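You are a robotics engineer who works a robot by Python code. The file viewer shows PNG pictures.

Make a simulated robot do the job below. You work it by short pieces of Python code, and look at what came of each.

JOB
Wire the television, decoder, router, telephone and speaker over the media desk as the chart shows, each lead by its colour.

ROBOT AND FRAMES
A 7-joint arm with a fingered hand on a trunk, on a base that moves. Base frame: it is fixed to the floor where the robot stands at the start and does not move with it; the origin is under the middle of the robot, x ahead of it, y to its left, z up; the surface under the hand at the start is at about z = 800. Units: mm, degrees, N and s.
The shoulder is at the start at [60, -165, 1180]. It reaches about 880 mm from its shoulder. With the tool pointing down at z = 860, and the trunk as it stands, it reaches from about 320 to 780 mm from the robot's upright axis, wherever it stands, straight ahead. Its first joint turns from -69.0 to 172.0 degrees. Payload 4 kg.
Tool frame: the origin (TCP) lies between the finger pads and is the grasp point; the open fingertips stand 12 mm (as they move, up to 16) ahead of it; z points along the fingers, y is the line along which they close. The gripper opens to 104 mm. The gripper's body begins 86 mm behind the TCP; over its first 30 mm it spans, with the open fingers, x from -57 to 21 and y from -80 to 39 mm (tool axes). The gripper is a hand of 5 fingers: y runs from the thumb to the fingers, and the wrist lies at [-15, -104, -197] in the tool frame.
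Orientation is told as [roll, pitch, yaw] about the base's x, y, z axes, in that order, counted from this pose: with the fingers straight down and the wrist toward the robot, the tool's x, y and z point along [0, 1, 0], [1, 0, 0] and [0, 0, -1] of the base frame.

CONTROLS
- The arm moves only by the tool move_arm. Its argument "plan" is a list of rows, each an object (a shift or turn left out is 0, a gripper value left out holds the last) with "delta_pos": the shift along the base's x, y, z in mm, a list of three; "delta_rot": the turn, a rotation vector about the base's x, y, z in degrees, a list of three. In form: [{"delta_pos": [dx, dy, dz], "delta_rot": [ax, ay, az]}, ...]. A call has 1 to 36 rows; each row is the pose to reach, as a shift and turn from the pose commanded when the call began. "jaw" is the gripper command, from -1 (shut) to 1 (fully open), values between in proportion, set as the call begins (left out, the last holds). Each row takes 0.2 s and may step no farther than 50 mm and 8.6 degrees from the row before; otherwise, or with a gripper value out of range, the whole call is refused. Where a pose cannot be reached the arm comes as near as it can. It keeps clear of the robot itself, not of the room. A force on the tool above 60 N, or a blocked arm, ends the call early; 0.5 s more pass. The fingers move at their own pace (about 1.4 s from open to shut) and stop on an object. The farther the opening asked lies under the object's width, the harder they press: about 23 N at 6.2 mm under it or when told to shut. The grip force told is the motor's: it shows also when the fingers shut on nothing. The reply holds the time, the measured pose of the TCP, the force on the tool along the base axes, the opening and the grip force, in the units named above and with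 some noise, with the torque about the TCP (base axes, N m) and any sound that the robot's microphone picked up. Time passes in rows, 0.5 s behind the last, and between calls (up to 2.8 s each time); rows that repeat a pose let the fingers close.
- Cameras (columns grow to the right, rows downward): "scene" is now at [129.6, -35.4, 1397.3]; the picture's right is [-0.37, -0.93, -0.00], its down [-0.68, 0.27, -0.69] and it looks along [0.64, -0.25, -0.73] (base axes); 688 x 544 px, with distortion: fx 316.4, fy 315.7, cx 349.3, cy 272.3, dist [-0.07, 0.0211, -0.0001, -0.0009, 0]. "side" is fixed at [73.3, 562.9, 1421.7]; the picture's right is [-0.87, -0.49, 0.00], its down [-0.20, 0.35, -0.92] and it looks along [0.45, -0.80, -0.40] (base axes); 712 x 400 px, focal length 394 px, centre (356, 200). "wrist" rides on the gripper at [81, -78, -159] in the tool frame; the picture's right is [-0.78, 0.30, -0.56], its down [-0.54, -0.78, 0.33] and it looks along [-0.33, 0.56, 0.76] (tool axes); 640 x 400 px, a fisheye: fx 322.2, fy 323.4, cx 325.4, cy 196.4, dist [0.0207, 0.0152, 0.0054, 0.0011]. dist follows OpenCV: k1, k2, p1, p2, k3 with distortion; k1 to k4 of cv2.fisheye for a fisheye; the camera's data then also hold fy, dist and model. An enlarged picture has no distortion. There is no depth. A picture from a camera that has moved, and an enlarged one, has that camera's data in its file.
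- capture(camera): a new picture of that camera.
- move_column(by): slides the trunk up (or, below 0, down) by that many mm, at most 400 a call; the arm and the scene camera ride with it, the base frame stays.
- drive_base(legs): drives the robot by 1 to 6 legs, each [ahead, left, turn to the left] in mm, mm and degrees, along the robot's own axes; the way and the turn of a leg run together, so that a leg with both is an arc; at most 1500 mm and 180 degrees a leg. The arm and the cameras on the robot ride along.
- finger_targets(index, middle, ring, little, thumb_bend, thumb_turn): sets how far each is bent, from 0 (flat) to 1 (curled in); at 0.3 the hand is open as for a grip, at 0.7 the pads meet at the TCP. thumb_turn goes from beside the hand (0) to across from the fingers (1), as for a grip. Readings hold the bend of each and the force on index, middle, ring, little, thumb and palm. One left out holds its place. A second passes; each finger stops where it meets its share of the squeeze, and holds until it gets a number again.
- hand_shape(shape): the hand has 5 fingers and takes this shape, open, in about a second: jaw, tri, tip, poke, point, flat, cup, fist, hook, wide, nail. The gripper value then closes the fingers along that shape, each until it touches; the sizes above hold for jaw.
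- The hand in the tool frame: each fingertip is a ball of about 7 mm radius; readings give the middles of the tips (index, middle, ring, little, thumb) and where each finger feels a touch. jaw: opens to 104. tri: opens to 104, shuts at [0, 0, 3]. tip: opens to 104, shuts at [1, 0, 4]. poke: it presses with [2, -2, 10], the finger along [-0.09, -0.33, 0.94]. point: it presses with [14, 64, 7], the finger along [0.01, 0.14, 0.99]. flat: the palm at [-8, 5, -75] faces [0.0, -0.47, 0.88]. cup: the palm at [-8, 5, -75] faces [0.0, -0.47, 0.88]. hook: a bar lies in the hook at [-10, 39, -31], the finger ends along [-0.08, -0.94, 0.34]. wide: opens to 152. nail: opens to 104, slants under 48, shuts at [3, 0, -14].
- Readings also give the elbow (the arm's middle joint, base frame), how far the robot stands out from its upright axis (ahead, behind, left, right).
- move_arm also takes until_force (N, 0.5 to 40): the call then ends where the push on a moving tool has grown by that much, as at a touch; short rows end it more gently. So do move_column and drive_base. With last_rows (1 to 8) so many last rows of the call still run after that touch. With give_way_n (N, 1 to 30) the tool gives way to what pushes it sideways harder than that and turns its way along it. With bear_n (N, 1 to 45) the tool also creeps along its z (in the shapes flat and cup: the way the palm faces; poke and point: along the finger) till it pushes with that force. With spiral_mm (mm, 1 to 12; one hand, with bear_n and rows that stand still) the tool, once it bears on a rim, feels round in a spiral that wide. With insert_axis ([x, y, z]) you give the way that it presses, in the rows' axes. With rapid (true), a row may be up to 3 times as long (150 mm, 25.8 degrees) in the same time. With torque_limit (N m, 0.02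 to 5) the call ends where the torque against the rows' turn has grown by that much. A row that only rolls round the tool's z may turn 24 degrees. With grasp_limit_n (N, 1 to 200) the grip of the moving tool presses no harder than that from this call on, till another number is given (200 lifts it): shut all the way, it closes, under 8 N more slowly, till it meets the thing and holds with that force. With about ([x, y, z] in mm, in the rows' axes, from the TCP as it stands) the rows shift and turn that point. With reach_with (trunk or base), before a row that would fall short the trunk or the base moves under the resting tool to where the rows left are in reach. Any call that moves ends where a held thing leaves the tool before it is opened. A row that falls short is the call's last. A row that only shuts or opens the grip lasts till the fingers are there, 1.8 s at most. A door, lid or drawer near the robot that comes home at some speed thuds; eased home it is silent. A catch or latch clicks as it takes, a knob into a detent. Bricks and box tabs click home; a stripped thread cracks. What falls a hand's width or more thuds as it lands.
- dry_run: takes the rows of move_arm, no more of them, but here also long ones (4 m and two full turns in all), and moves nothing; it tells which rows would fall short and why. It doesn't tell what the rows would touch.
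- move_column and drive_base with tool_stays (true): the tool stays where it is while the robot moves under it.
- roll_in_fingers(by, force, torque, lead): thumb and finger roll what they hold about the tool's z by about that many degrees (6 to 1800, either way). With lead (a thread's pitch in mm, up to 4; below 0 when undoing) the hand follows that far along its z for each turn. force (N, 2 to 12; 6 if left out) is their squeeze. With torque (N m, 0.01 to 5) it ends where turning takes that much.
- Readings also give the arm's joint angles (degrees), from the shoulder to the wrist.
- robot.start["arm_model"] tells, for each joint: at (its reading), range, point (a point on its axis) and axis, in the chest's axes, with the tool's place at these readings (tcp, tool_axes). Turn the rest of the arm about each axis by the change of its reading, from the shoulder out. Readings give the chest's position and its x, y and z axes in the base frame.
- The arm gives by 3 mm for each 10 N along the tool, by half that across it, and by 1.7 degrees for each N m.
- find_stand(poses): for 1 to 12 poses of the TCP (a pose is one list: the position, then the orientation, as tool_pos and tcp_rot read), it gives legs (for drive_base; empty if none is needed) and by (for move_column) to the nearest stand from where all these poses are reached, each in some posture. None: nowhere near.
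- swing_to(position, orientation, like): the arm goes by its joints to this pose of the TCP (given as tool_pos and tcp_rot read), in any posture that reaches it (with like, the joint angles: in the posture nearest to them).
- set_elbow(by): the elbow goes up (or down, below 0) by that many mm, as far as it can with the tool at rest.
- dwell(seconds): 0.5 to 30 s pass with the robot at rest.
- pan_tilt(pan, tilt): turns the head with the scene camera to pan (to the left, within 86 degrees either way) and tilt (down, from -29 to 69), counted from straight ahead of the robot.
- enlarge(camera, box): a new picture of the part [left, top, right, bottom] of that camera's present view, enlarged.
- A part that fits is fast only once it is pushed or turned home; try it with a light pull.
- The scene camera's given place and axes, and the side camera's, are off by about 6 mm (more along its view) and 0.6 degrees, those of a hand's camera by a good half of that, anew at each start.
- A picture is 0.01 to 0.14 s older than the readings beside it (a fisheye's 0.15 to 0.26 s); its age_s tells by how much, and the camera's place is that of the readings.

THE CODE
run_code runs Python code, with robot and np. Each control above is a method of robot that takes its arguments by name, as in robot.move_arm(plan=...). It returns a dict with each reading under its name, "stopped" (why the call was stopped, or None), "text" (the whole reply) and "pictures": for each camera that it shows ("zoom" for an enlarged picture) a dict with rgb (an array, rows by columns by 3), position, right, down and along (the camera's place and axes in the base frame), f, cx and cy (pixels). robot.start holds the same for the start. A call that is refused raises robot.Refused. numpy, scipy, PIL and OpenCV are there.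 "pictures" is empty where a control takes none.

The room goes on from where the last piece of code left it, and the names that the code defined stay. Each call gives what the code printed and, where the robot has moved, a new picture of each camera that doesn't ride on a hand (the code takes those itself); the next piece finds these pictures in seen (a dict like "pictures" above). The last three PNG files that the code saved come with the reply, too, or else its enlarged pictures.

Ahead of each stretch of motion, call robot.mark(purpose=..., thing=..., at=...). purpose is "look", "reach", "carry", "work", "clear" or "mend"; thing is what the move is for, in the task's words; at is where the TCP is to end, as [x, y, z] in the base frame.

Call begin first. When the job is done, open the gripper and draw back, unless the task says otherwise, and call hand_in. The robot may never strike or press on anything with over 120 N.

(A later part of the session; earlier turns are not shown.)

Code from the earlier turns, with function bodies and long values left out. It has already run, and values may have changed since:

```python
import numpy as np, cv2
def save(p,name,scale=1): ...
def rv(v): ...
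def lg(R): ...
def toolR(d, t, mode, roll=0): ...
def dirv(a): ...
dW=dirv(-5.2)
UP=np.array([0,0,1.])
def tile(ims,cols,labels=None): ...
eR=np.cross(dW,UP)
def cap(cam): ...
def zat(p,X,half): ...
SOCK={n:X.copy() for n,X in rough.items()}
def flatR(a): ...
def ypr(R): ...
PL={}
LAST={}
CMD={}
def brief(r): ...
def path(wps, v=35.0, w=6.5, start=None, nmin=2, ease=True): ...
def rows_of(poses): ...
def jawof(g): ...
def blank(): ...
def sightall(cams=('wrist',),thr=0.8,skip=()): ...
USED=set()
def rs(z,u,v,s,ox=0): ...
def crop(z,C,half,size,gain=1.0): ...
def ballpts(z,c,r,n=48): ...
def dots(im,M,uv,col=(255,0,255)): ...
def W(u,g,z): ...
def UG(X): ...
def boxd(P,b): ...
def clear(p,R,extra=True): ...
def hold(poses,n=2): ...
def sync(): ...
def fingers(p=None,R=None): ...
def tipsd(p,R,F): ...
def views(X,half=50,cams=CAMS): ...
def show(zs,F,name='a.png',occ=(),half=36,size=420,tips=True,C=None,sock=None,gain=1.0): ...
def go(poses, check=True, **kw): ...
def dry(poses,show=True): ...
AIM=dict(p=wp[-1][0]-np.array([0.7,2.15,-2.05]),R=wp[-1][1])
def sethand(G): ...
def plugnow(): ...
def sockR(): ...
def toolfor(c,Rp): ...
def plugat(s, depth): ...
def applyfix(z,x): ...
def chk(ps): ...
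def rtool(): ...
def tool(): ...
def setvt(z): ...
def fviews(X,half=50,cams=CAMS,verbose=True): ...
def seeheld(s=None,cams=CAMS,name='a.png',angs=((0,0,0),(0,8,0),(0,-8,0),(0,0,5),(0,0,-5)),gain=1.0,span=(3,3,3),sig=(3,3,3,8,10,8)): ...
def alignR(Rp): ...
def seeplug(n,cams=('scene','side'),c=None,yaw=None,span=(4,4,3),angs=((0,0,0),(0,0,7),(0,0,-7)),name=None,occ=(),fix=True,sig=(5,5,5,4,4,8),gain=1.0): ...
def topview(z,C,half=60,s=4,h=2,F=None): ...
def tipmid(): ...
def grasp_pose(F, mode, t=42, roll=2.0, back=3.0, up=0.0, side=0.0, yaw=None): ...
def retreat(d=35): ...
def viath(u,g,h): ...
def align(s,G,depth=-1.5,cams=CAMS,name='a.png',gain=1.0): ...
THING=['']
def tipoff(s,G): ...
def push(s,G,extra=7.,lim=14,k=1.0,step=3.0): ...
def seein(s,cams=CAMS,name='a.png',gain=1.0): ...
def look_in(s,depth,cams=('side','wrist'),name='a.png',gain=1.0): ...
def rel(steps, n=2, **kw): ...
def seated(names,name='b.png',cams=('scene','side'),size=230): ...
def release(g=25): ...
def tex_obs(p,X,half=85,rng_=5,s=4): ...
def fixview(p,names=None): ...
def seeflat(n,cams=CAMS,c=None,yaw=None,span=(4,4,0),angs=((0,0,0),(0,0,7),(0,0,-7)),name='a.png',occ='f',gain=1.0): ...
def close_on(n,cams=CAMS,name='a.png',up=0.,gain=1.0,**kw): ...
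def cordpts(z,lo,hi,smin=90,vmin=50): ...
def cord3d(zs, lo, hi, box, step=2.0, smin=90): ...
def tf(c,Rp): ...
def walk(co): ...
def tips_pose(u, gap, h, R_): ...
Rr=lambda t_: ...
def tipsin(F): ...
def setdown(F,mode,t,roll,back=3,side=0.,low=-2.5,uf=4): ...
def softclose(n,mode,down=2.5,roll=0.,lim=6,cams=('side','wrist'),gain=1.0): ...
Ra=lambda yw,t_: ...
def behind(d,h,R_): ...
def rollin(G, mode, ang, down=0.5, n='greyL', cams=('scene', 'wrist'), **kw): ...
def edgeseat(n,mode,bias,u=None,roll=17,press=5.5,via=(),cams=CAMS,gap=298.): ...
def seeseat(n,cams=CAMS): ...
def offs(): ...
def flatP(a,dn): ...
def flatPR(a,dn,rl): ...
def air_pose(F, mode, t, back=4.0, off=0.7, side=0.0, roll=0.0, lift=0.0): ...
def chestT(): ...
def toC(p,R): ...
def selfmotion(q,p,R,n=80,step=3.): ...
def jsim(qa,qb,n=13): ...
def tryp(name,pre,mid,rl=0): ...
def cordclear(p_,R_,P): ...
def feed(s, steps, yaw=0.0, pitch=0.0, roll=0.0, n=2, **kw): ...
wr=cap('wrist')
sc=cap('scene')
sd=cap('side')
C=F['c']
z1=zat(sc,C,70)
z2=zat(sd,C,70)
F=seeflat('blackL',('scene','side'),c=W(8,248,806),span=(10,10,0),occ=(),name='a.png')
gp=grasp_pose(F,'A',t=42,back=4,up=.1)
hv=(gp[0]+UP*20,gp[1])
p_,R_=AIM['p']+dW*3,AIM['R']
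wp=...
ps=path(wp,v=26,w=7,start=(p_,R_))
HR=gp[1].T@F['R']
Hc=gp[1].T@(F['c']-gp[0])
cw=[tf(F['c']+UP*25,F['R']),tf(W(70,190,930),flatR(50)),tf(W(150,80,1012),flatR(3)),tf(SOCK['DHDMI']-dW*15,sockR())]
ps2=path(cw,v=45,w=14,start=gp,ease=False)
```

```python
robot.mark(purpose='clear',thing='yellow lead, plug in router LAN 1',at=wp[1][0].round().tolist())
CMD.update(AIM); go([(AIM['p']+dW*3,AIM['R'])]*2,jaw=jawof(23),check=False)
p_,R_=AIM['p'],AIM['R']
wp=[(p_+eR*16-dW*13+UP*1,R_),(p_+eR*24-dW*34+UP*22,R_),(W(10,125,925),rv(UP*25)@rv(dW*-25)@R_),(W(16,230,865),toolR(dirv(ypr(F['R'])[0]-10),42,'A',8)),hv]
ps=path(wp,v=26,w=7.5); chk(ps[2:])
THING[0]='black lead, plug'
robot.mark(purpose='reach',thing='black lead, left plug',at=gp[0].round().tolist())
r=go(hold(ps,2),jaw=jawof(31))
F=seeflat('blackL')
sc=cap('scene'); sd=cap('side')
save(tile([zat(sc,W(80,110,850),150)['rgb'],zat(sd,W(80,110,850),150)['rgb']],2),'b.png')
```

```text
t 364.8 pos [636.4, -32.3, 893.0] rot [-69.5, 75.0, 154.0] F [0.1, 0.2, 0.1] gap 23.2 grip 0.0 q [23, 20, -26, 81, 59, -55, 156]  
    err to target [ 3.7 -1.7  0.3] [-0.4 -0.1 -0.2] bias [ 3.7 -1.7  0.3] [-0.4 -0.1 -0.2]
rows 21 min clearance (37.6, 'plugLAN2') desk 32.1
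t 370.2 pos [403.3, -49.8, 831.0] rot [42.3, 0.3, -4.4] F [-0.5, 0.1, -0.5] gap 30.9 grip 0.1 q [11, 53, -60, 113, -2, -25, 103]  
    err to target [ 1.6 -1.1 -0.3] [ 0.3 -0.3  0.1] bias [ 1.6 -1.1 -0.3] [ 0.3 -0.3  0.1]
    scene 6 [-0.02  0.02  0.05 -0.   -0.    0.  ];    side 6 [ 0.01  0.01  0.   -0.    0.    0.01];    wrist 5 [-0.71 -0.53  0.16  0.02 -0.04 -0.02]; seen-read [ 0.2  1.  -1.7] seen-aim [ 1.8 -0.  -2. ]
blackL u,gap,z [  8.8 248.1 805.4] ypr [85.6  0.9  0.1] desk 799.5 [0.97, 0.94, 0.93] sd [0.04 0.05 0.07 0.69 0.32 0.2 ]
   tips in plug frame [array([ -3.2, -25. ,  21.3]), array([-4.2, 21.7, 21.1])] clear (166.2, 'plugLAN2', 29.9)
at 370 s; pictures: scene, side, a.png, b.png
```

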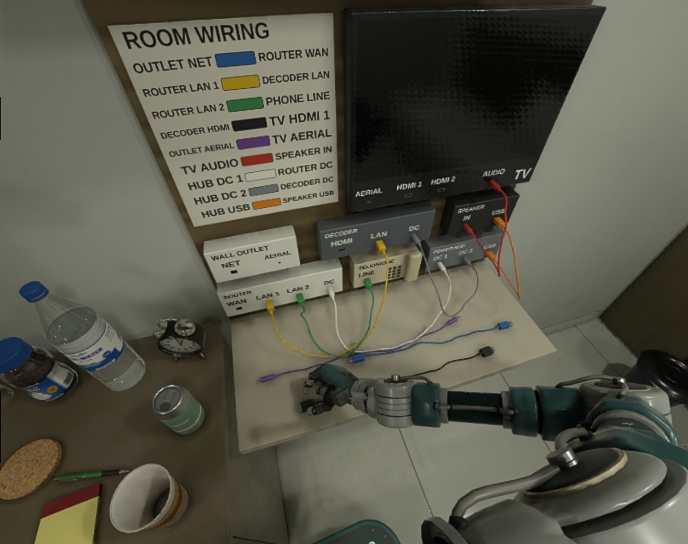

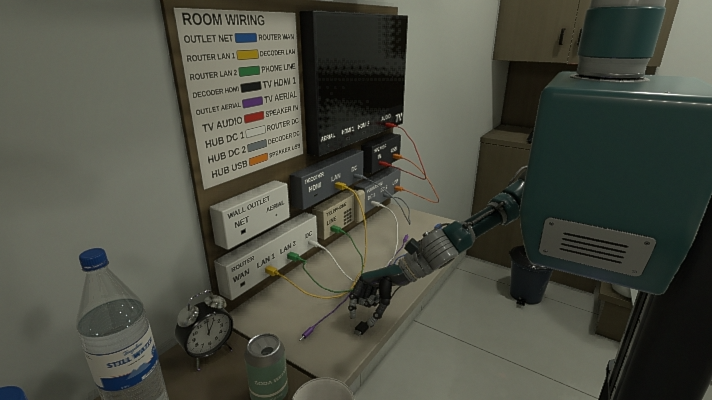

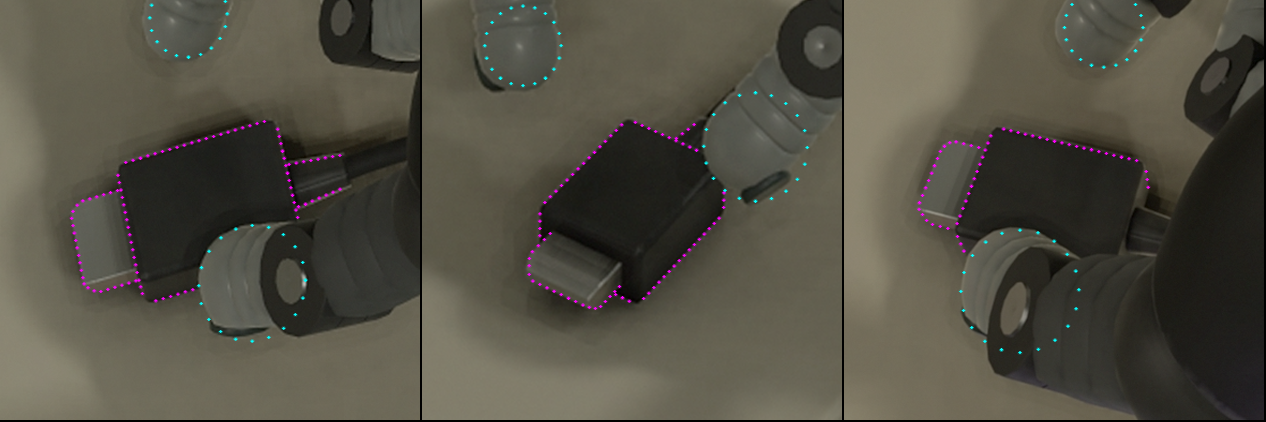

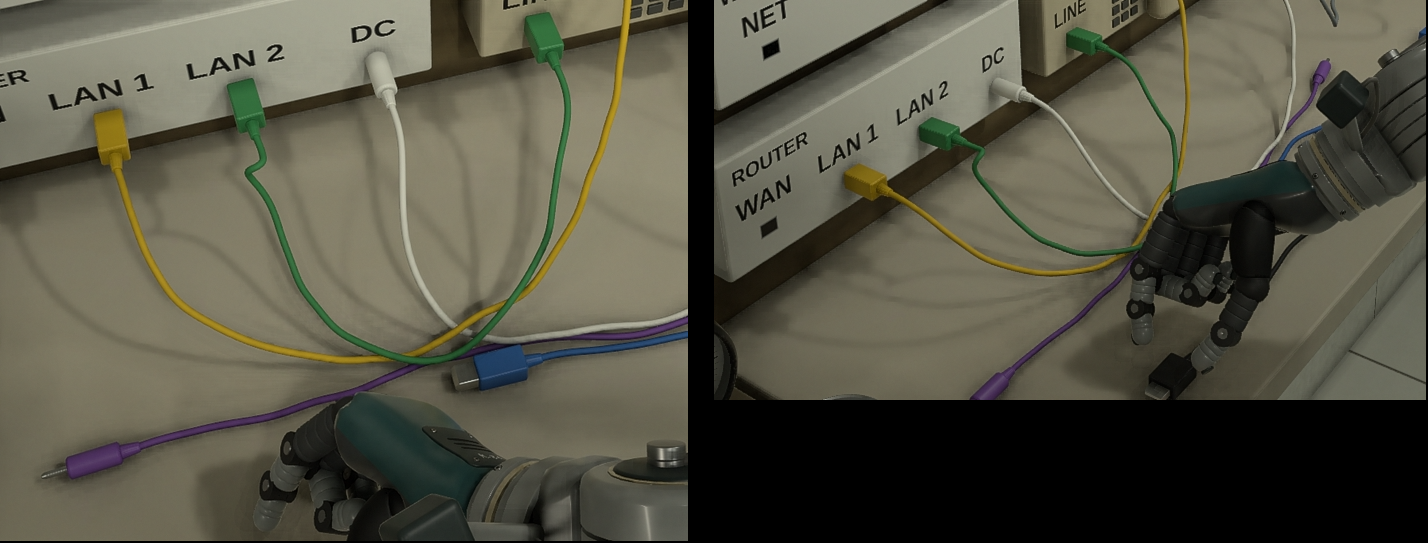

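```python
gp=grasp_pose(F,'A',t=42,back=4,up=-0.2)
sync(); r=go(hold(path([gp],v=5,w=2),1),until_force=4); print(LAST['finger forces'])
G=close_on('blackL',gain=1.3); tipsin(G)
```

```text
t 371.9 pos [403.8, -49.8, 812.6] rot [41.9, 0.7, -4.4] F [-0.2, -0.4, 2.3] gap 31.0 grip 0.1 q [10, 51, -60, 110, -3, -23, 103]  
    err to target [ 2.1 -1.1  1.6] [-0.1  0.1  0. ] bias [ 3.8 -1.1 -0.4] [ 0.2 -0.4  0.3]
[0.7, 0.1, 0.1, 0.0, 1.0, 0.0]
t 372.9 pos [403.7, -49.9, 812.3] rot [41.9, 0.6, -4.4] F [0.8, 0.4, 1.5] gap 15.2 grip 17.0 q [10, 51, -60, 110, -3, -23, 103]  
    err to target [ 3.7 -1.2 -0.7] [ 0.2 -0.5  0.3] bias [ 3.7 -1.2 -0.7] [ 0.2 -0.5  0.3]
[18.7, 0.0, 0.1, 0.0, 17.1, 0.1] [ 0.  13.4  4.3] [  1.  -16.4   3. ]
    scene 6 [ 0.01  0.02  0.   -0.    0.    0.01];    side 6 [ 0.01  0.01  0.   -0.    0.    0.01];    wrist 0 [0. 0. 0. 0. 0. 0.]; seen-read [-1.3  1.3 -2.2] seen-aim [ 2.4  0.  -2.9]
held [  8.9 247.5 805.4] [85.2  0.8  0.3] [0.94, 0.93, 0.5] pinch in plug frame [-3.4  0.1  2.4]
tips in plug frame [array([ -3.3, -14.4,   1.6]), array([-3.6, 15.4,  3.3])] forces [18.7, 0.0, 0.1, 0.0, 17.1, 0.1] F [0.8, 0.4, 1.5] [0.59, -0.53, 2.32] touch-centre [array([-0.4,  3.7, -1. ]), array([-0.7, -4.8, -0.1])]
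at 373 s; pictures: scene, side, a.png
```

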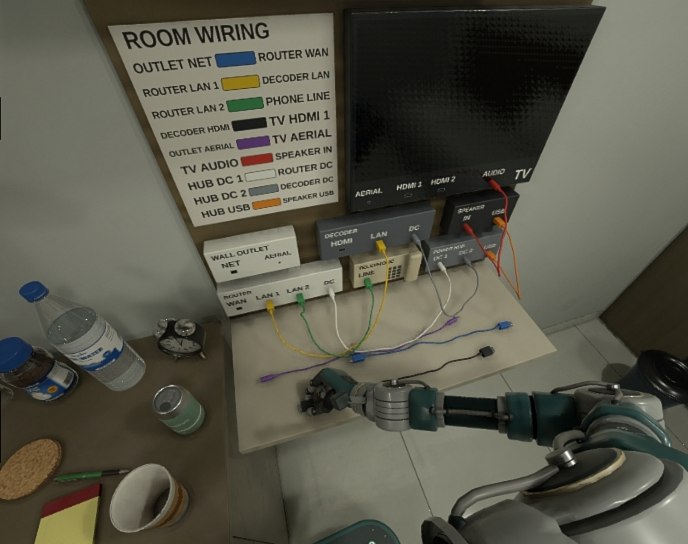

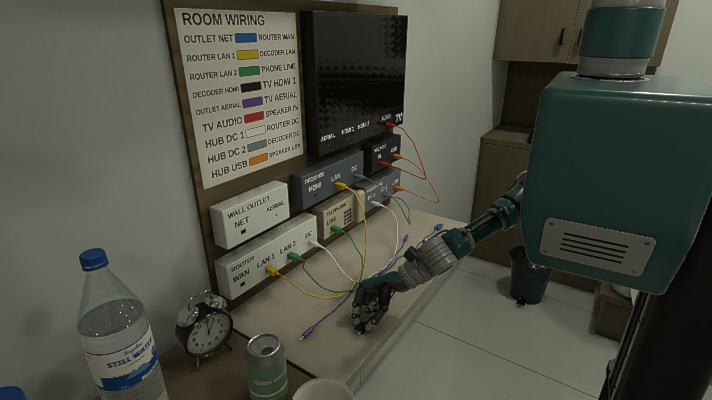

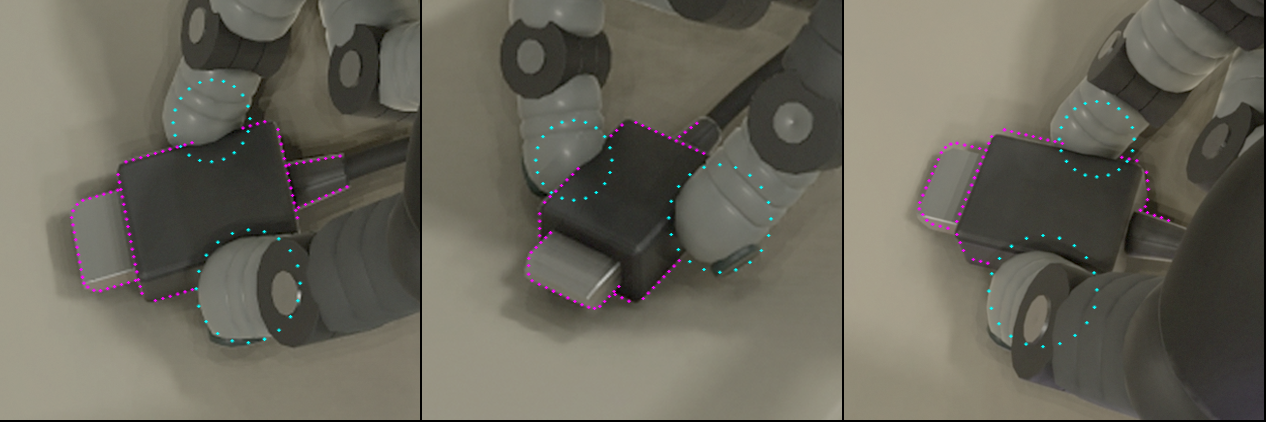

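```python
cw=[toolfor(G['c']+UP*22,G['R']),toolfor(W(70,205,925),flatR(52)),toolfor(W(148,90,1010),flatR(6)),toolfor(plugat('DHDMI',-9),sockR())]
sync(); ps=path(cw,v=30,w=6.5); chk(ps)
robot.mark(purpose='carry',thing='black lead, plug to decoder HDMI',at=cw[-1][0].round().tolist())
r=go(hold(ps,2)); G=seeheld('DHDMI',gain=1.4,angs=((0,0,0),(0,8,0),(0,-8,0),(5,0,0),(-5,0,0)))
```

```text
rows 17 min clearance (35.2, 'dec') desk 25.8
t 377.0 pos [599.4, -213.1, 1020.5] rot [41.1, 0.4, -94.7] F [-0.5, 0.5, 0.0] gap 16.7 grip 10.4 q [32, 24, -36, 106, -17, -111, 128]  
    err to target [ 1.6 -0.1  1.4] [ 0.3 -0.  -0.4] bias [ 4.1 -0.1 -1.5] [-0.3 -0.1 -0.1]
    scene 5 [-0.    0.01  0.08 -0.01 -0.01  0.  ];    side 5 [ 0.02  0.01  0.03 -0.   -0.    0.  ];    wrist 26 [ 0.    0.79 -1.69  0.05  0.16  0.05]; seen-read [-2.4  1.4 -1.9] seen-aim [ 1.7  1.4 -3.3]
plug [ 160.    32.8 1013.8] moved in hand [0.  0.5 0. ] [ 2.2 -2.4  0.9] q [0.74, 0.92] sd [0.09 0.11 0.14 1.   0.37 0.35]
tip to socket (right, gap, up) [-1.87  9.87  0.38] yaw,pitch,roll [0.4 2.2 2.4]
at 377 s; pictures: scene, side, a.png
```

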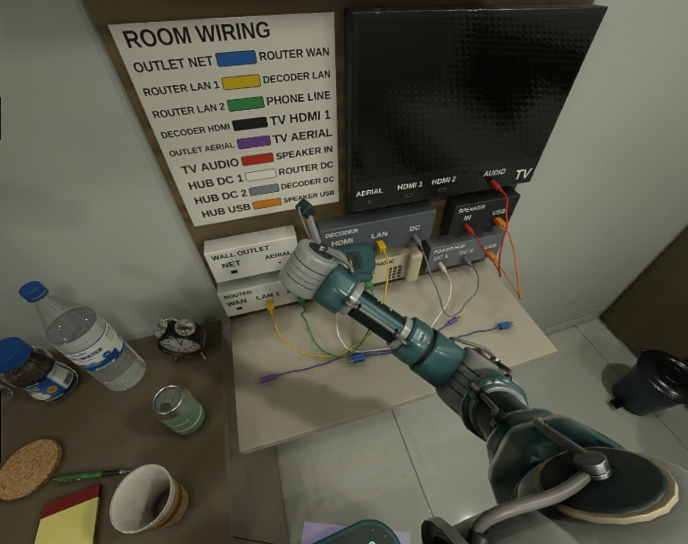

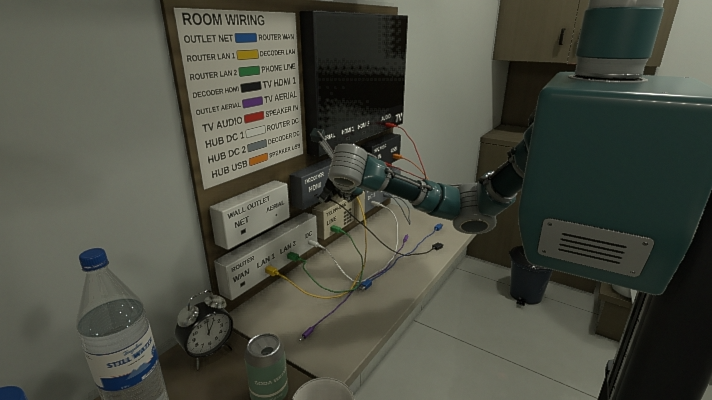

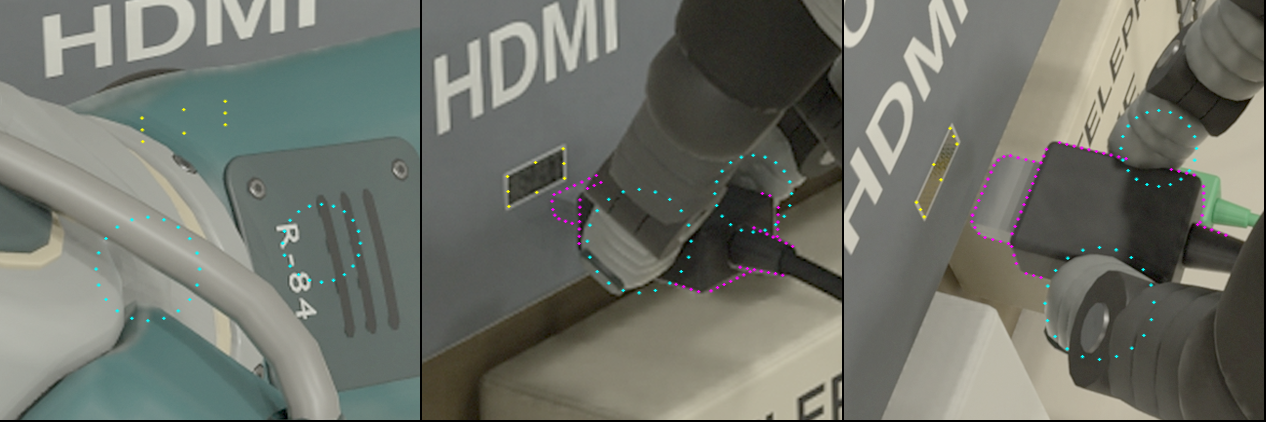

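```python
G=align('DHDMI',G,cams=('side','wrist'),gain=1.4); print(LAST['finger forces'])
```

```text
t 378.3 pos [607.3, -214.9, 1020.7] rot [38.8, -2.0, -95.0] F [0.3, -0.1, -0.2] gap 16.7 grip 10.3 q [34, 23, -37, 102, -17, -112, 126]  
    err to target [ 1.9 -1.1  1.3] [ 0.1 -0.1  0.2] bias [ 3.6  0.3 -2.1] [-0.3  0.   0.1]
    side 4 [ 0.02  0.    0.01 -0.    0.    0.  ];    wrist 12 [-0.15 -0.04 -0.77  0.02  0.12 -0.05]; seen-read [-1.9  0.9 -1.5] seen-aim [ 1.7  1.2 -3.6]
plug [ 162.1   24.3 1013.9] moved in hand [ 0.1 -0.1 -0.1] [ 0.1 -0.4  0.2] q [0.66, 0.9] sd [0.08 0.11 0.14 0.93 0.36 0.36]
tip to socket (right, gap, up) [ 0.17  1.35 -0.22] yaw,pitch,roll [ 0.3  0.3 -0.1]
[9.5, 0.1, 0.0, 0.0, 9.4, 0.0]
at 379 s; pictures: scene, side, a.png
```

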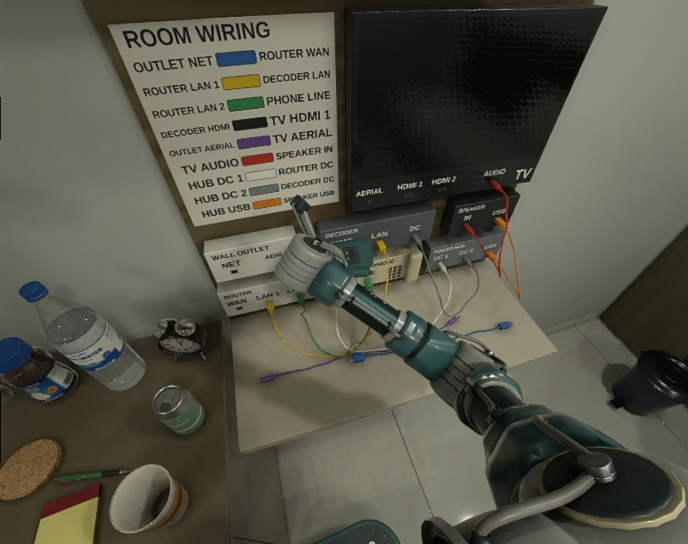

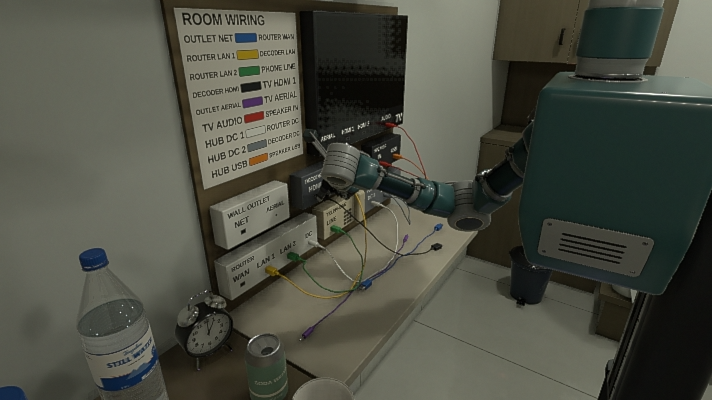

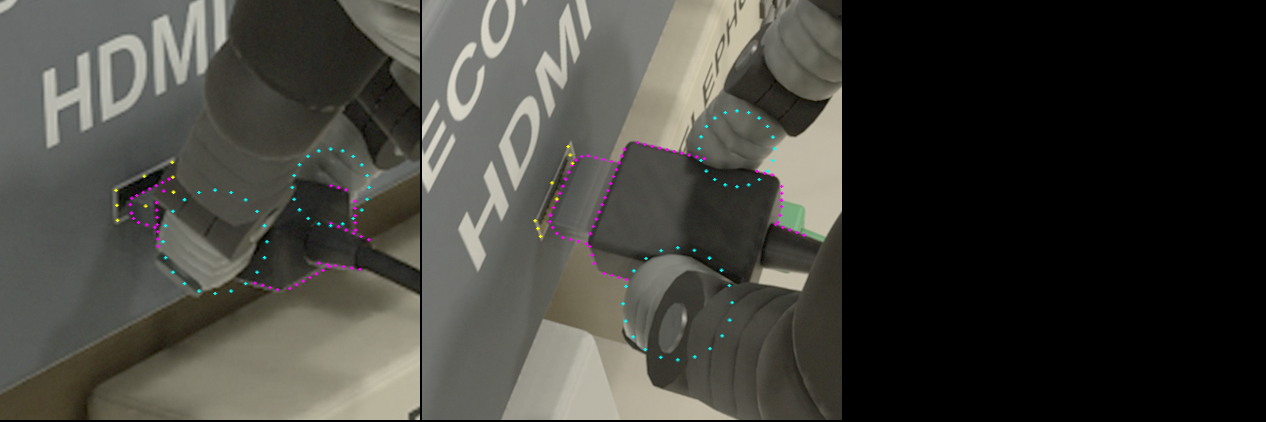

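```python
sethand(G)
r=feed('DHDMI',[(1,-.1,.2),(3.5,-.1,.2),(6.5,-.3,.1),(9.5,-.7,-.1),(12.5,-1.2,-.3),(15,-1.6,-.5)])
G=look_in('DHDMI',8,gain=1.4)
```

```text
t 380.3 pos [616.0, -216.2, 1021.1] rot [38.6, -2.1, -95.1] F [-13.4, -1.6, 3.1] gap 14.6 grip 23.3 q [36, 22, -36, 99, -17, -110, 126]  
    err to target [-2.8 -1.4 -1.2] [-0.4  0.2 -0.1] bias [-2.8 -1.4 -1.2] [-0.4  0.2 -0.1]
F(in,right,up) [-13.1   2.1   2.5] [23.0, 0.0, 0.1, 0.0, 22.3, 0.0] [0.0, 15.1, 3.6] [-2.7, -13.6, 2.5] T [0.04, 0.05, -0.05]
    side 4 [ 0.01  0.01  0.01 -0.    0.    0.  ];    wrist 6 [ 1.07  1.37 -0.75 -0.01  0.06 -0.13]; seen-read [-1.4  1.  -0.9] seen-aim [-4.1 -0.4 -2.1]
tip [-0.7 -5.3  1.1] ypr [ 6.8  1.5 -0. ] [0.75, 0.83] pinch [-2.8 -0.3  2.3]
at 380 s; pictures: scene, side, a.png
```

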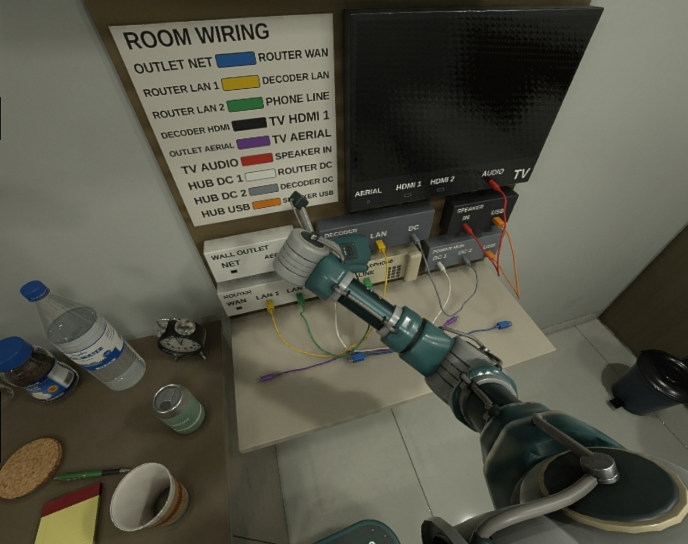

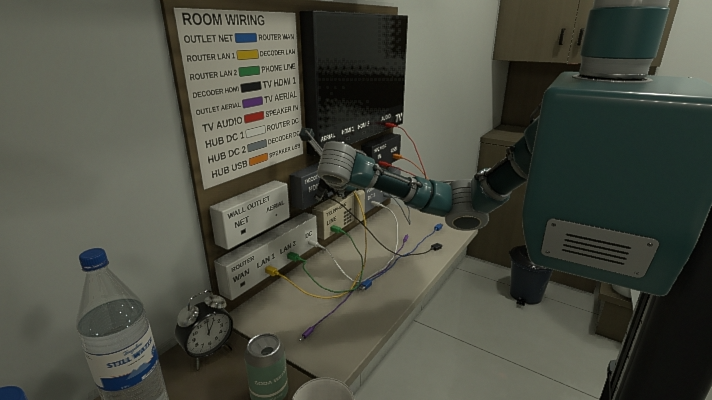

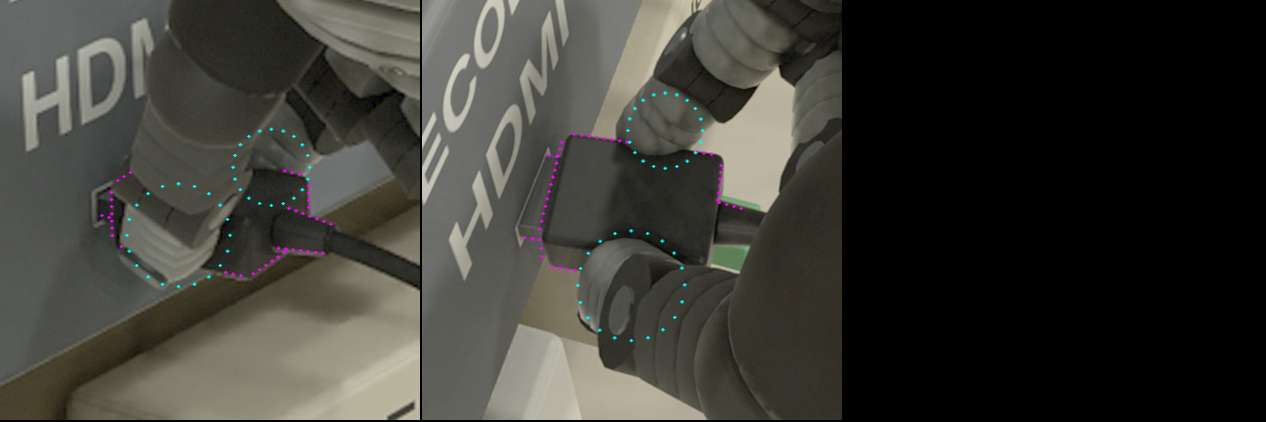

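```python
r=feed('DHDMI',[(-2.5,0,0.3),(-4,0,0.6),(-3,-.4,.6),(-1,-.8,.6),(1.5,-1.2,.6),(3.5,-1.5,.6)],yaw=-8)
G=look_in('DHDMI',8,gain=1.4)
```

```text
t 382.0 pos [620.2, -212.5, 1020.5] rot [38.6, -2.2, -102.9] F [-12.9, -1.5, 1.3] gap 14.6 grip 23.0 q [38, 17, -36, 94, -21, -115, 129]  
    heard snap
    err to target [-2.4 -1.8 -2.4] [-0.5  0.3  0.1] bias [-2.4 -1.8 -2.4] [-0.5  0.3  0.1]
F(in,right,up) [-13.4   2.6   1.2] [24.5, 0.0, 0.0, 0.0, 20.8, 0.1] [0.0, 15.1, 3.6] [-0.9, -15.2, 2.5] T [0.02, 0.02, -0.04]
    side 4 [ 0.02  0.    0.01 -0.    0.    0.  ];    wrist 3 [-0.02 -0.43 -0.59  0.02  0.   -0.08]; seen-read [-2.   1.4 -0.6] seen-aim [-4.4 -0.4 -3. ]
tip [-0.9 -8.7  2.2] ypr [-0.6  4.1  0.7] [0.76, 0.96] pinch [-2.1  1.1  2.5]
at 382 s; pictures: scene, side, a.png
```

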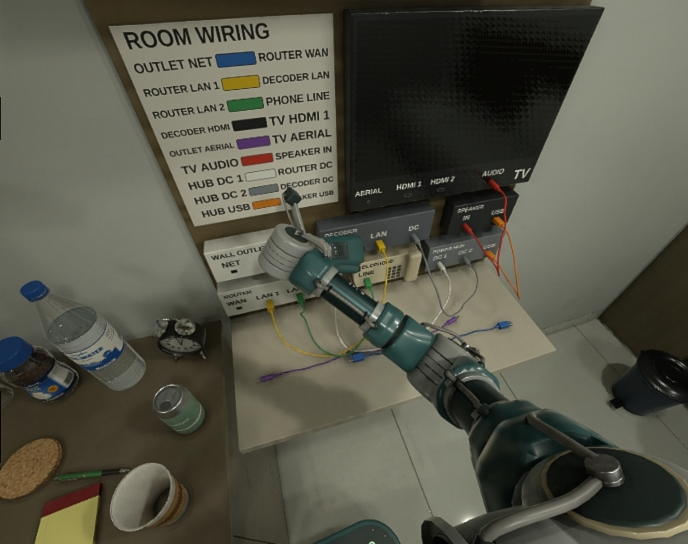

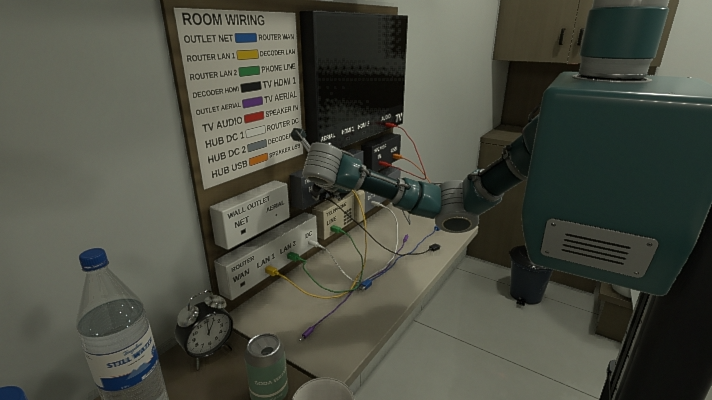

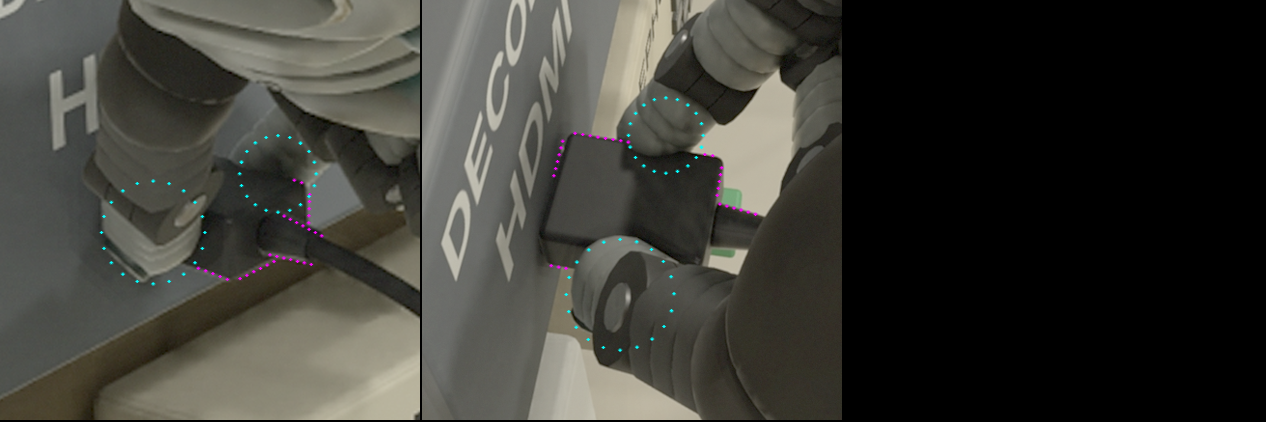

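```python
r=feed('DHDMI',[(-4,0.4,0),(-8,0.9,0),(-10.5,1.2,0)],n=2)
G=look_in('DHDMI',9,gain=1.4)
sc=cap('scene'); sd=cap('side')
save(tile([zat(sc,W(420,200,820),150)['rgb'],zat(sd,W(420,200,820),130)['rgb']],2),'b.png')
```

```text
t 383.1 pos [616.5, -211.9, 1020.0] rot [38.8, -2.1, -102.5] F [1.2, -1.2, -1.1] gap 14.5 grip 22.6 q [37, 18, -36, 96, -22, -116, 129]  
    err to target [ 4.5 -0.9 -2.9] [-0.4  0.1  0.6] bias [ 4.5 -0.9 -2.9] [-0.4  0.1  0.6]
F(in,right,up) [ 0.5  1.5 -0.4] [21.3, 0.0, 0.0, 0.0, 19.7, 0.0] [1.0, 14.9, 3.8] [1.6, -13.8, 2.3] T [-0.05, 0.0, 0.07]
    side 4 [ 0.01  0.01  0.   -0.    0.    0.  ];    wrist 5 [-0.9   1.39 -0.93 -0.03 -0.    0.01]; seen-read [-1.2  1.6 -1.2] seen-aim [ 3.2  0.7 -4. ]
tip [ 0.9 -9.5 -0.8] ypr [-5.   0.4  0.5] [0.83, 0.83] pinch [-4.8  0.6  4. ]
at 383 s; pictures: scene, side, a.png, b.png
```

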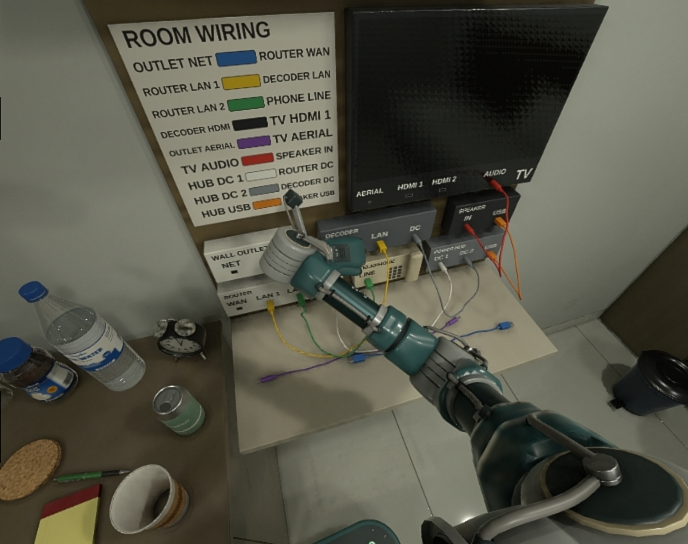

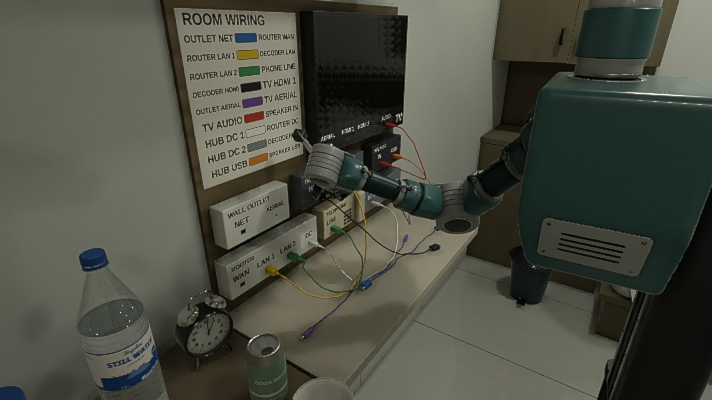

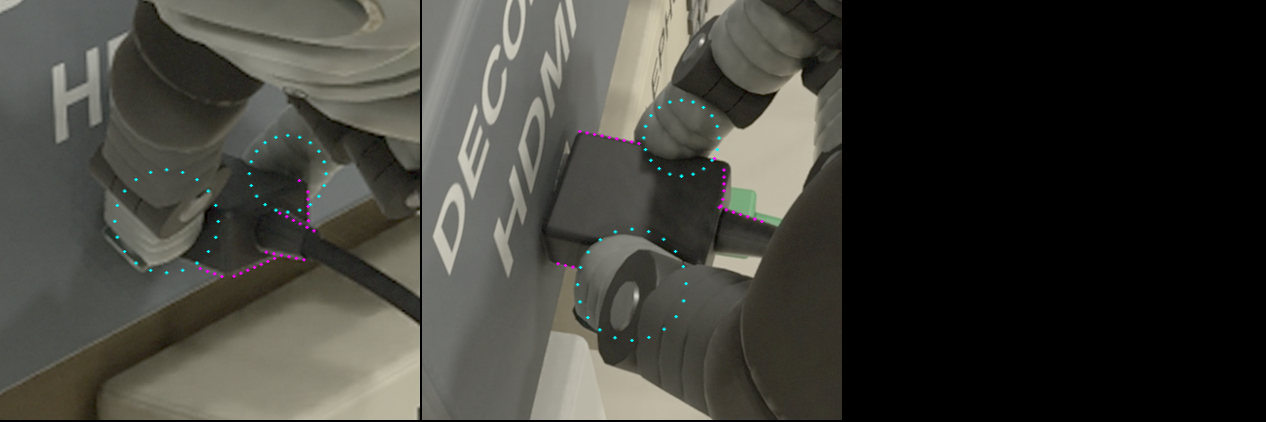

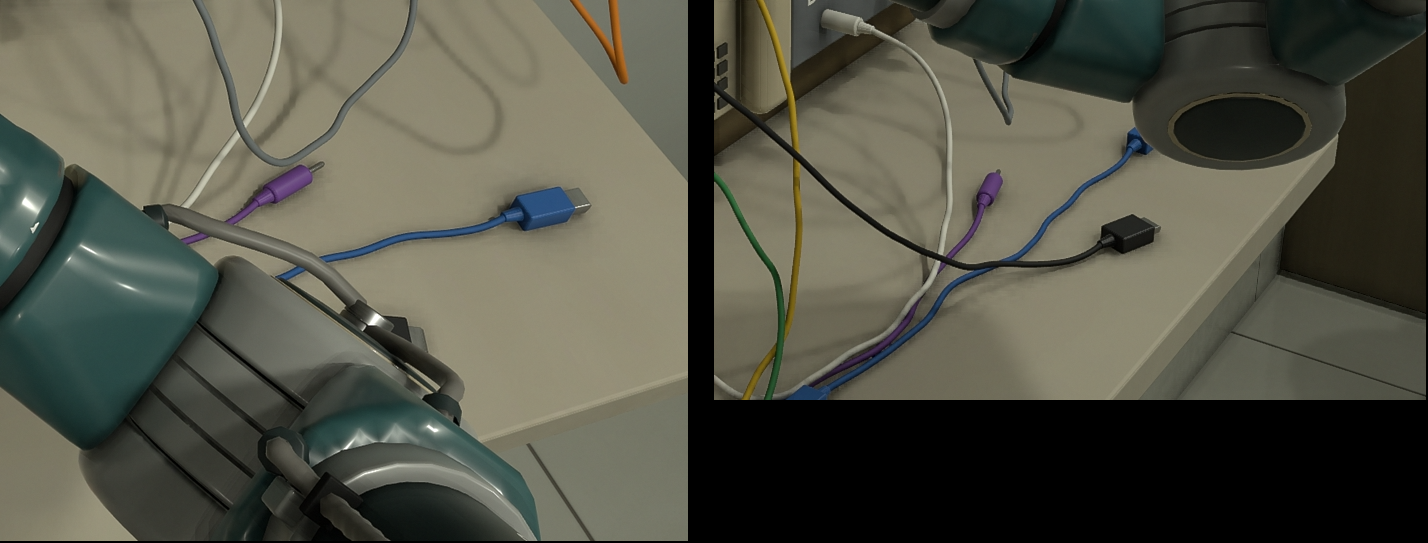

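```python
r=feed('DHDMI',[(-1,0,0),(-2.2,0.2,0)],yaw=5,n=2)
G=look_in('DHDMI',9,gain=1.4)
F=seeflat('blackR',('side',),c=W(435,243,806),yaw=-105,span=(14,14,0),angs=((0,0,0),(0,0,10),(0,0,-10)),occ=(),name='b.png',gain=1.3)
```

```text
t 384.2 pos [616.0, -212.3, 1019.9] rot [38.7, -2.0, -97.9] F [5.6, 0.3, -2.1] gap 14.0 grip 22.6 q [36, 20, -36, 99, -20, -113, 126]  
    err to target [ 6.5  0.5 -3. ] [-0.3  0.1  0.2] bias [ 6.5  0.5 -3. ] [-0.3  0.1  0.2]
F(in,right,up) [ 5.   0.  -2.3] [19.6, 0.0, 0.0, 0.0, 20.1, 0.0] [1.4, 13.5, 4.3] [3.5, -14.7, 1.7] T [-0.08, -0.03, 0.02]
    side 4 [ 0.01  0.01 -0.   -0.    0.    0.  ];    wrist 6 [ 1.52  0.16 -0.17  0.02  0.06 -0.13]; seen-read [-2.4  1.1 -1.1] seen-aim [ 4.1  1.6 -4.1]
tip [ 0.  -9.   1.1] ypr [-4.   2.6  2. ] [0.75, 0.84] pinch [-4.7  0.6  3.8]
    side 4 [ 0.01  0.01 -0.   -0.    0.    0.  ]; seen-read [-2.4  1.1 -1.1] seen-aim [ 4.1  1.6 -4.1]
blackR u,gap,z [424.2 236.8 805.5] ypr [-115.4   -0.7   -0.3] desk 799.6 [0.92] sd [0.19 0.16 0.12 0.52 0.3  0.49]
at 384 s; pictures: scene, side, a.png, b.png
```

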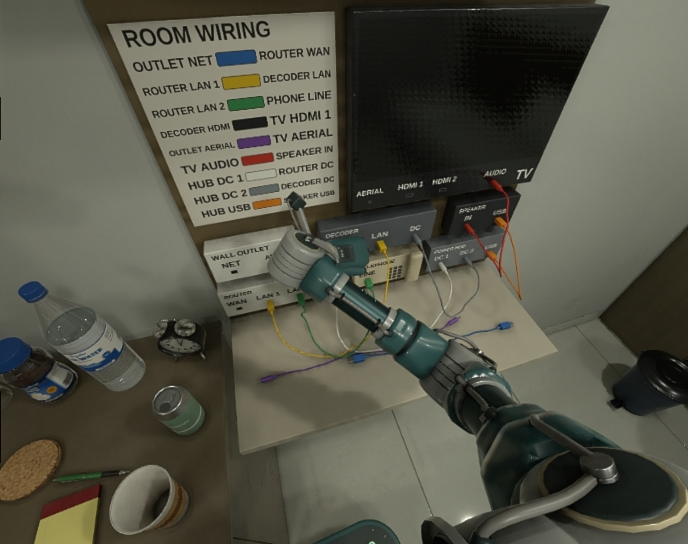

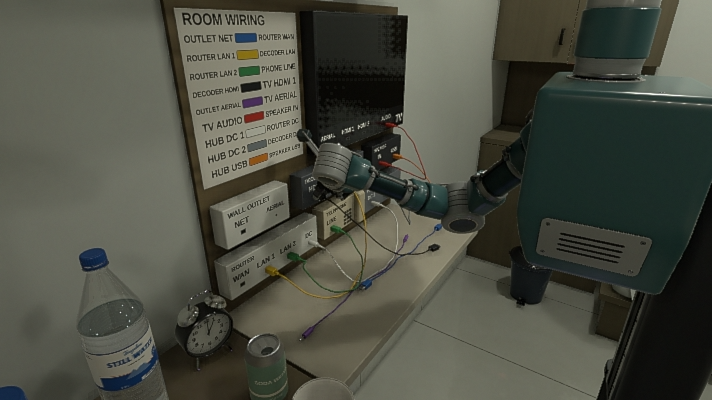

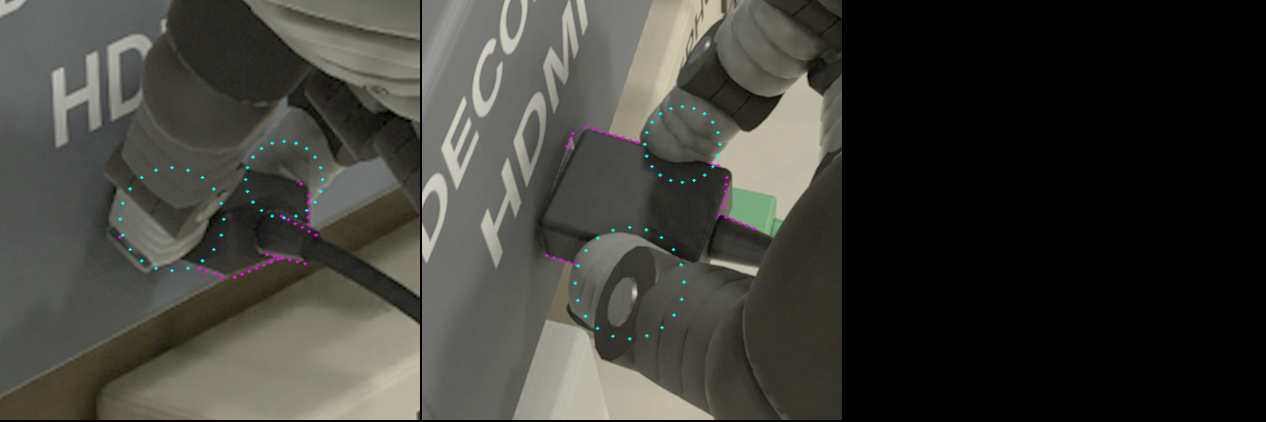

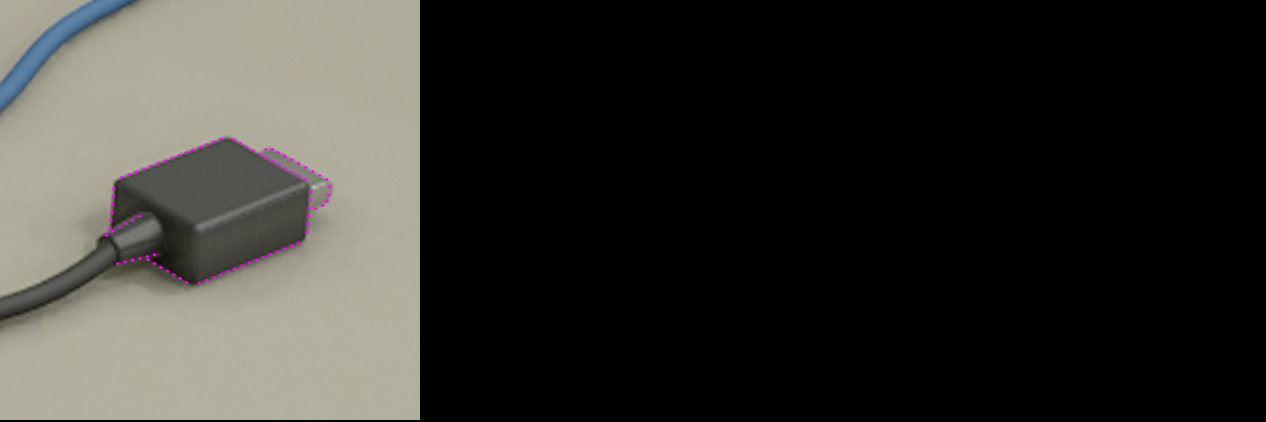

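```python
USED.add('DHDMI'); CMD.update(AIM)
def plan_B(t):
    global HR,Hc,gp,hv,wp,ps,cw,ps2
    gp=grasp_pose(F,'B',t=t,back=4,up=-.2); hv=(gp[0]+UP*20,gp[1]); a=ypr(F['R'])[0]
    p_,R_=AIM['p']+dW*2,AIM['R']
    wp=[(p_+(UP*.75-dW*.66)*42,R_),(W(290,175,1010),rv(UP*-60)@toolR(dirv(-90),0,'B')),(W(410,232,875),toolR(dirv(a-3),t-8,'B')),hv]
    ps=path(wp,v=35,w=7.5,start=(p_,R_)); chk(ps[2:]); dry(ps)
    HR=gp[1].T@F['R']; Hc=gp[1].T@(F['c']-gp[0])
    cw=[tf(F['c']+UP*25,F['R']),tf(W(385,215,950),flatR(-70)),tf(W(325,110,1120),flatR(-15)),tf(SOCK['THDMI1']-dW*14,sockR())]
    ps2=path(cw,v=50,w=12,start=gp,ease=False); chk(ps2); dry(ps[1::2]+[gp]+ps2)
for t in (42,48): plan_B(t)
blank()
```

```text
rows 16 min clearance (61.7, 'plugDHDMI') desk 29.2
dry: 18 every row is in reach
rows 12 min clearance (15.8, 'tv') desk 55.6
dry: 22 would fall short: row 22 (row 22: joint 7 at its end (1 is at the shoulder); short by 1.0 mm and 4.0 degrees; another posture of the arm reaches the last pose; with reach_with the robot looks for a place from which the rows are in reach)
rows 17 min clearance (60.9, 'plugDHDMI') desk 28.0
dry: 19 every row is in reach
rows 12 min clearance (20.7, 'tv') desk 54.4
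dry: 22 every row is in reach
at 384 s; pictures: scene, side, z.png
```

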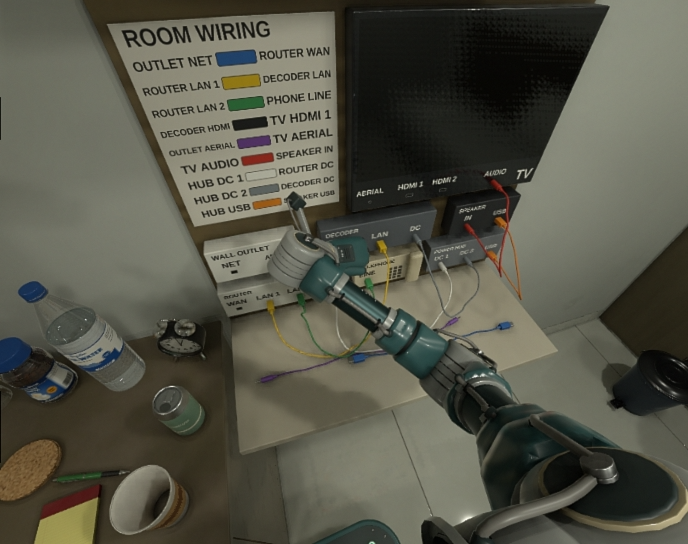

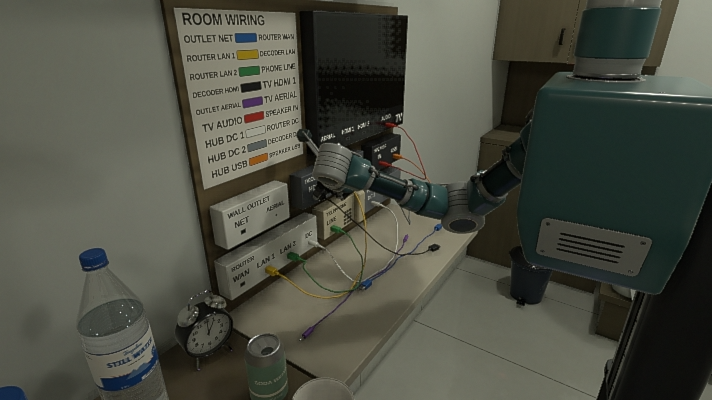

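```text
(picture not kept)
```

```python
for t in (48,52):
    plan_B(t); e=ps2[-1]
    for y in (6,12):
        dry(ps[1::2]+[gp]+ps2+[(e[0],rv(UP*y)@e[1])])
blank()
```

```text
rows 17 min clearance (60.9, 'plugDHDMI') desk 28.0
dry: 19 every row is in reach
rows 12 min clearance (20.7, 'tv') desk 54.4
dry: 22 every row is in reach
dry: 23 every row is in reach
dry: 23 every row is in reach
rows 17 min clearance (62.0, 'plugDHDMI') desk 27.2
dry: 19 every row is in reach
rows 12 min clearance (21.4, 'tv') desk 53.6
dry: 22 every row is in reach
dry: 23 every row is in reach
dry: 23 every row is in reach
at 384 s; pictures: scene, side, z.png
```

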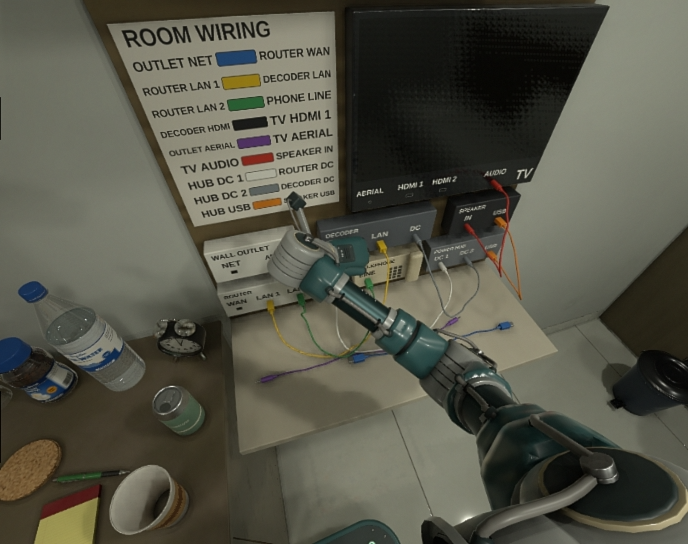

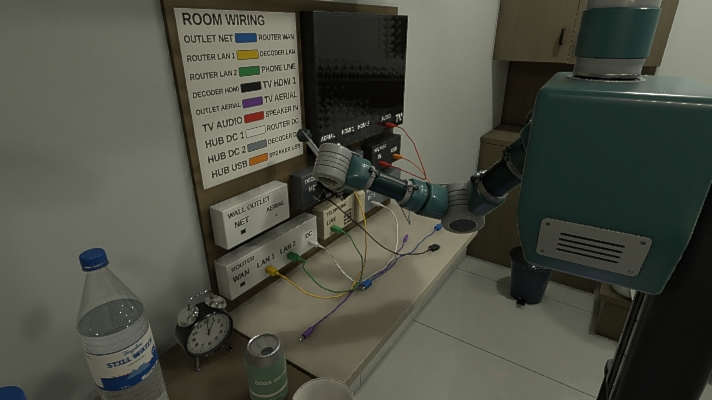

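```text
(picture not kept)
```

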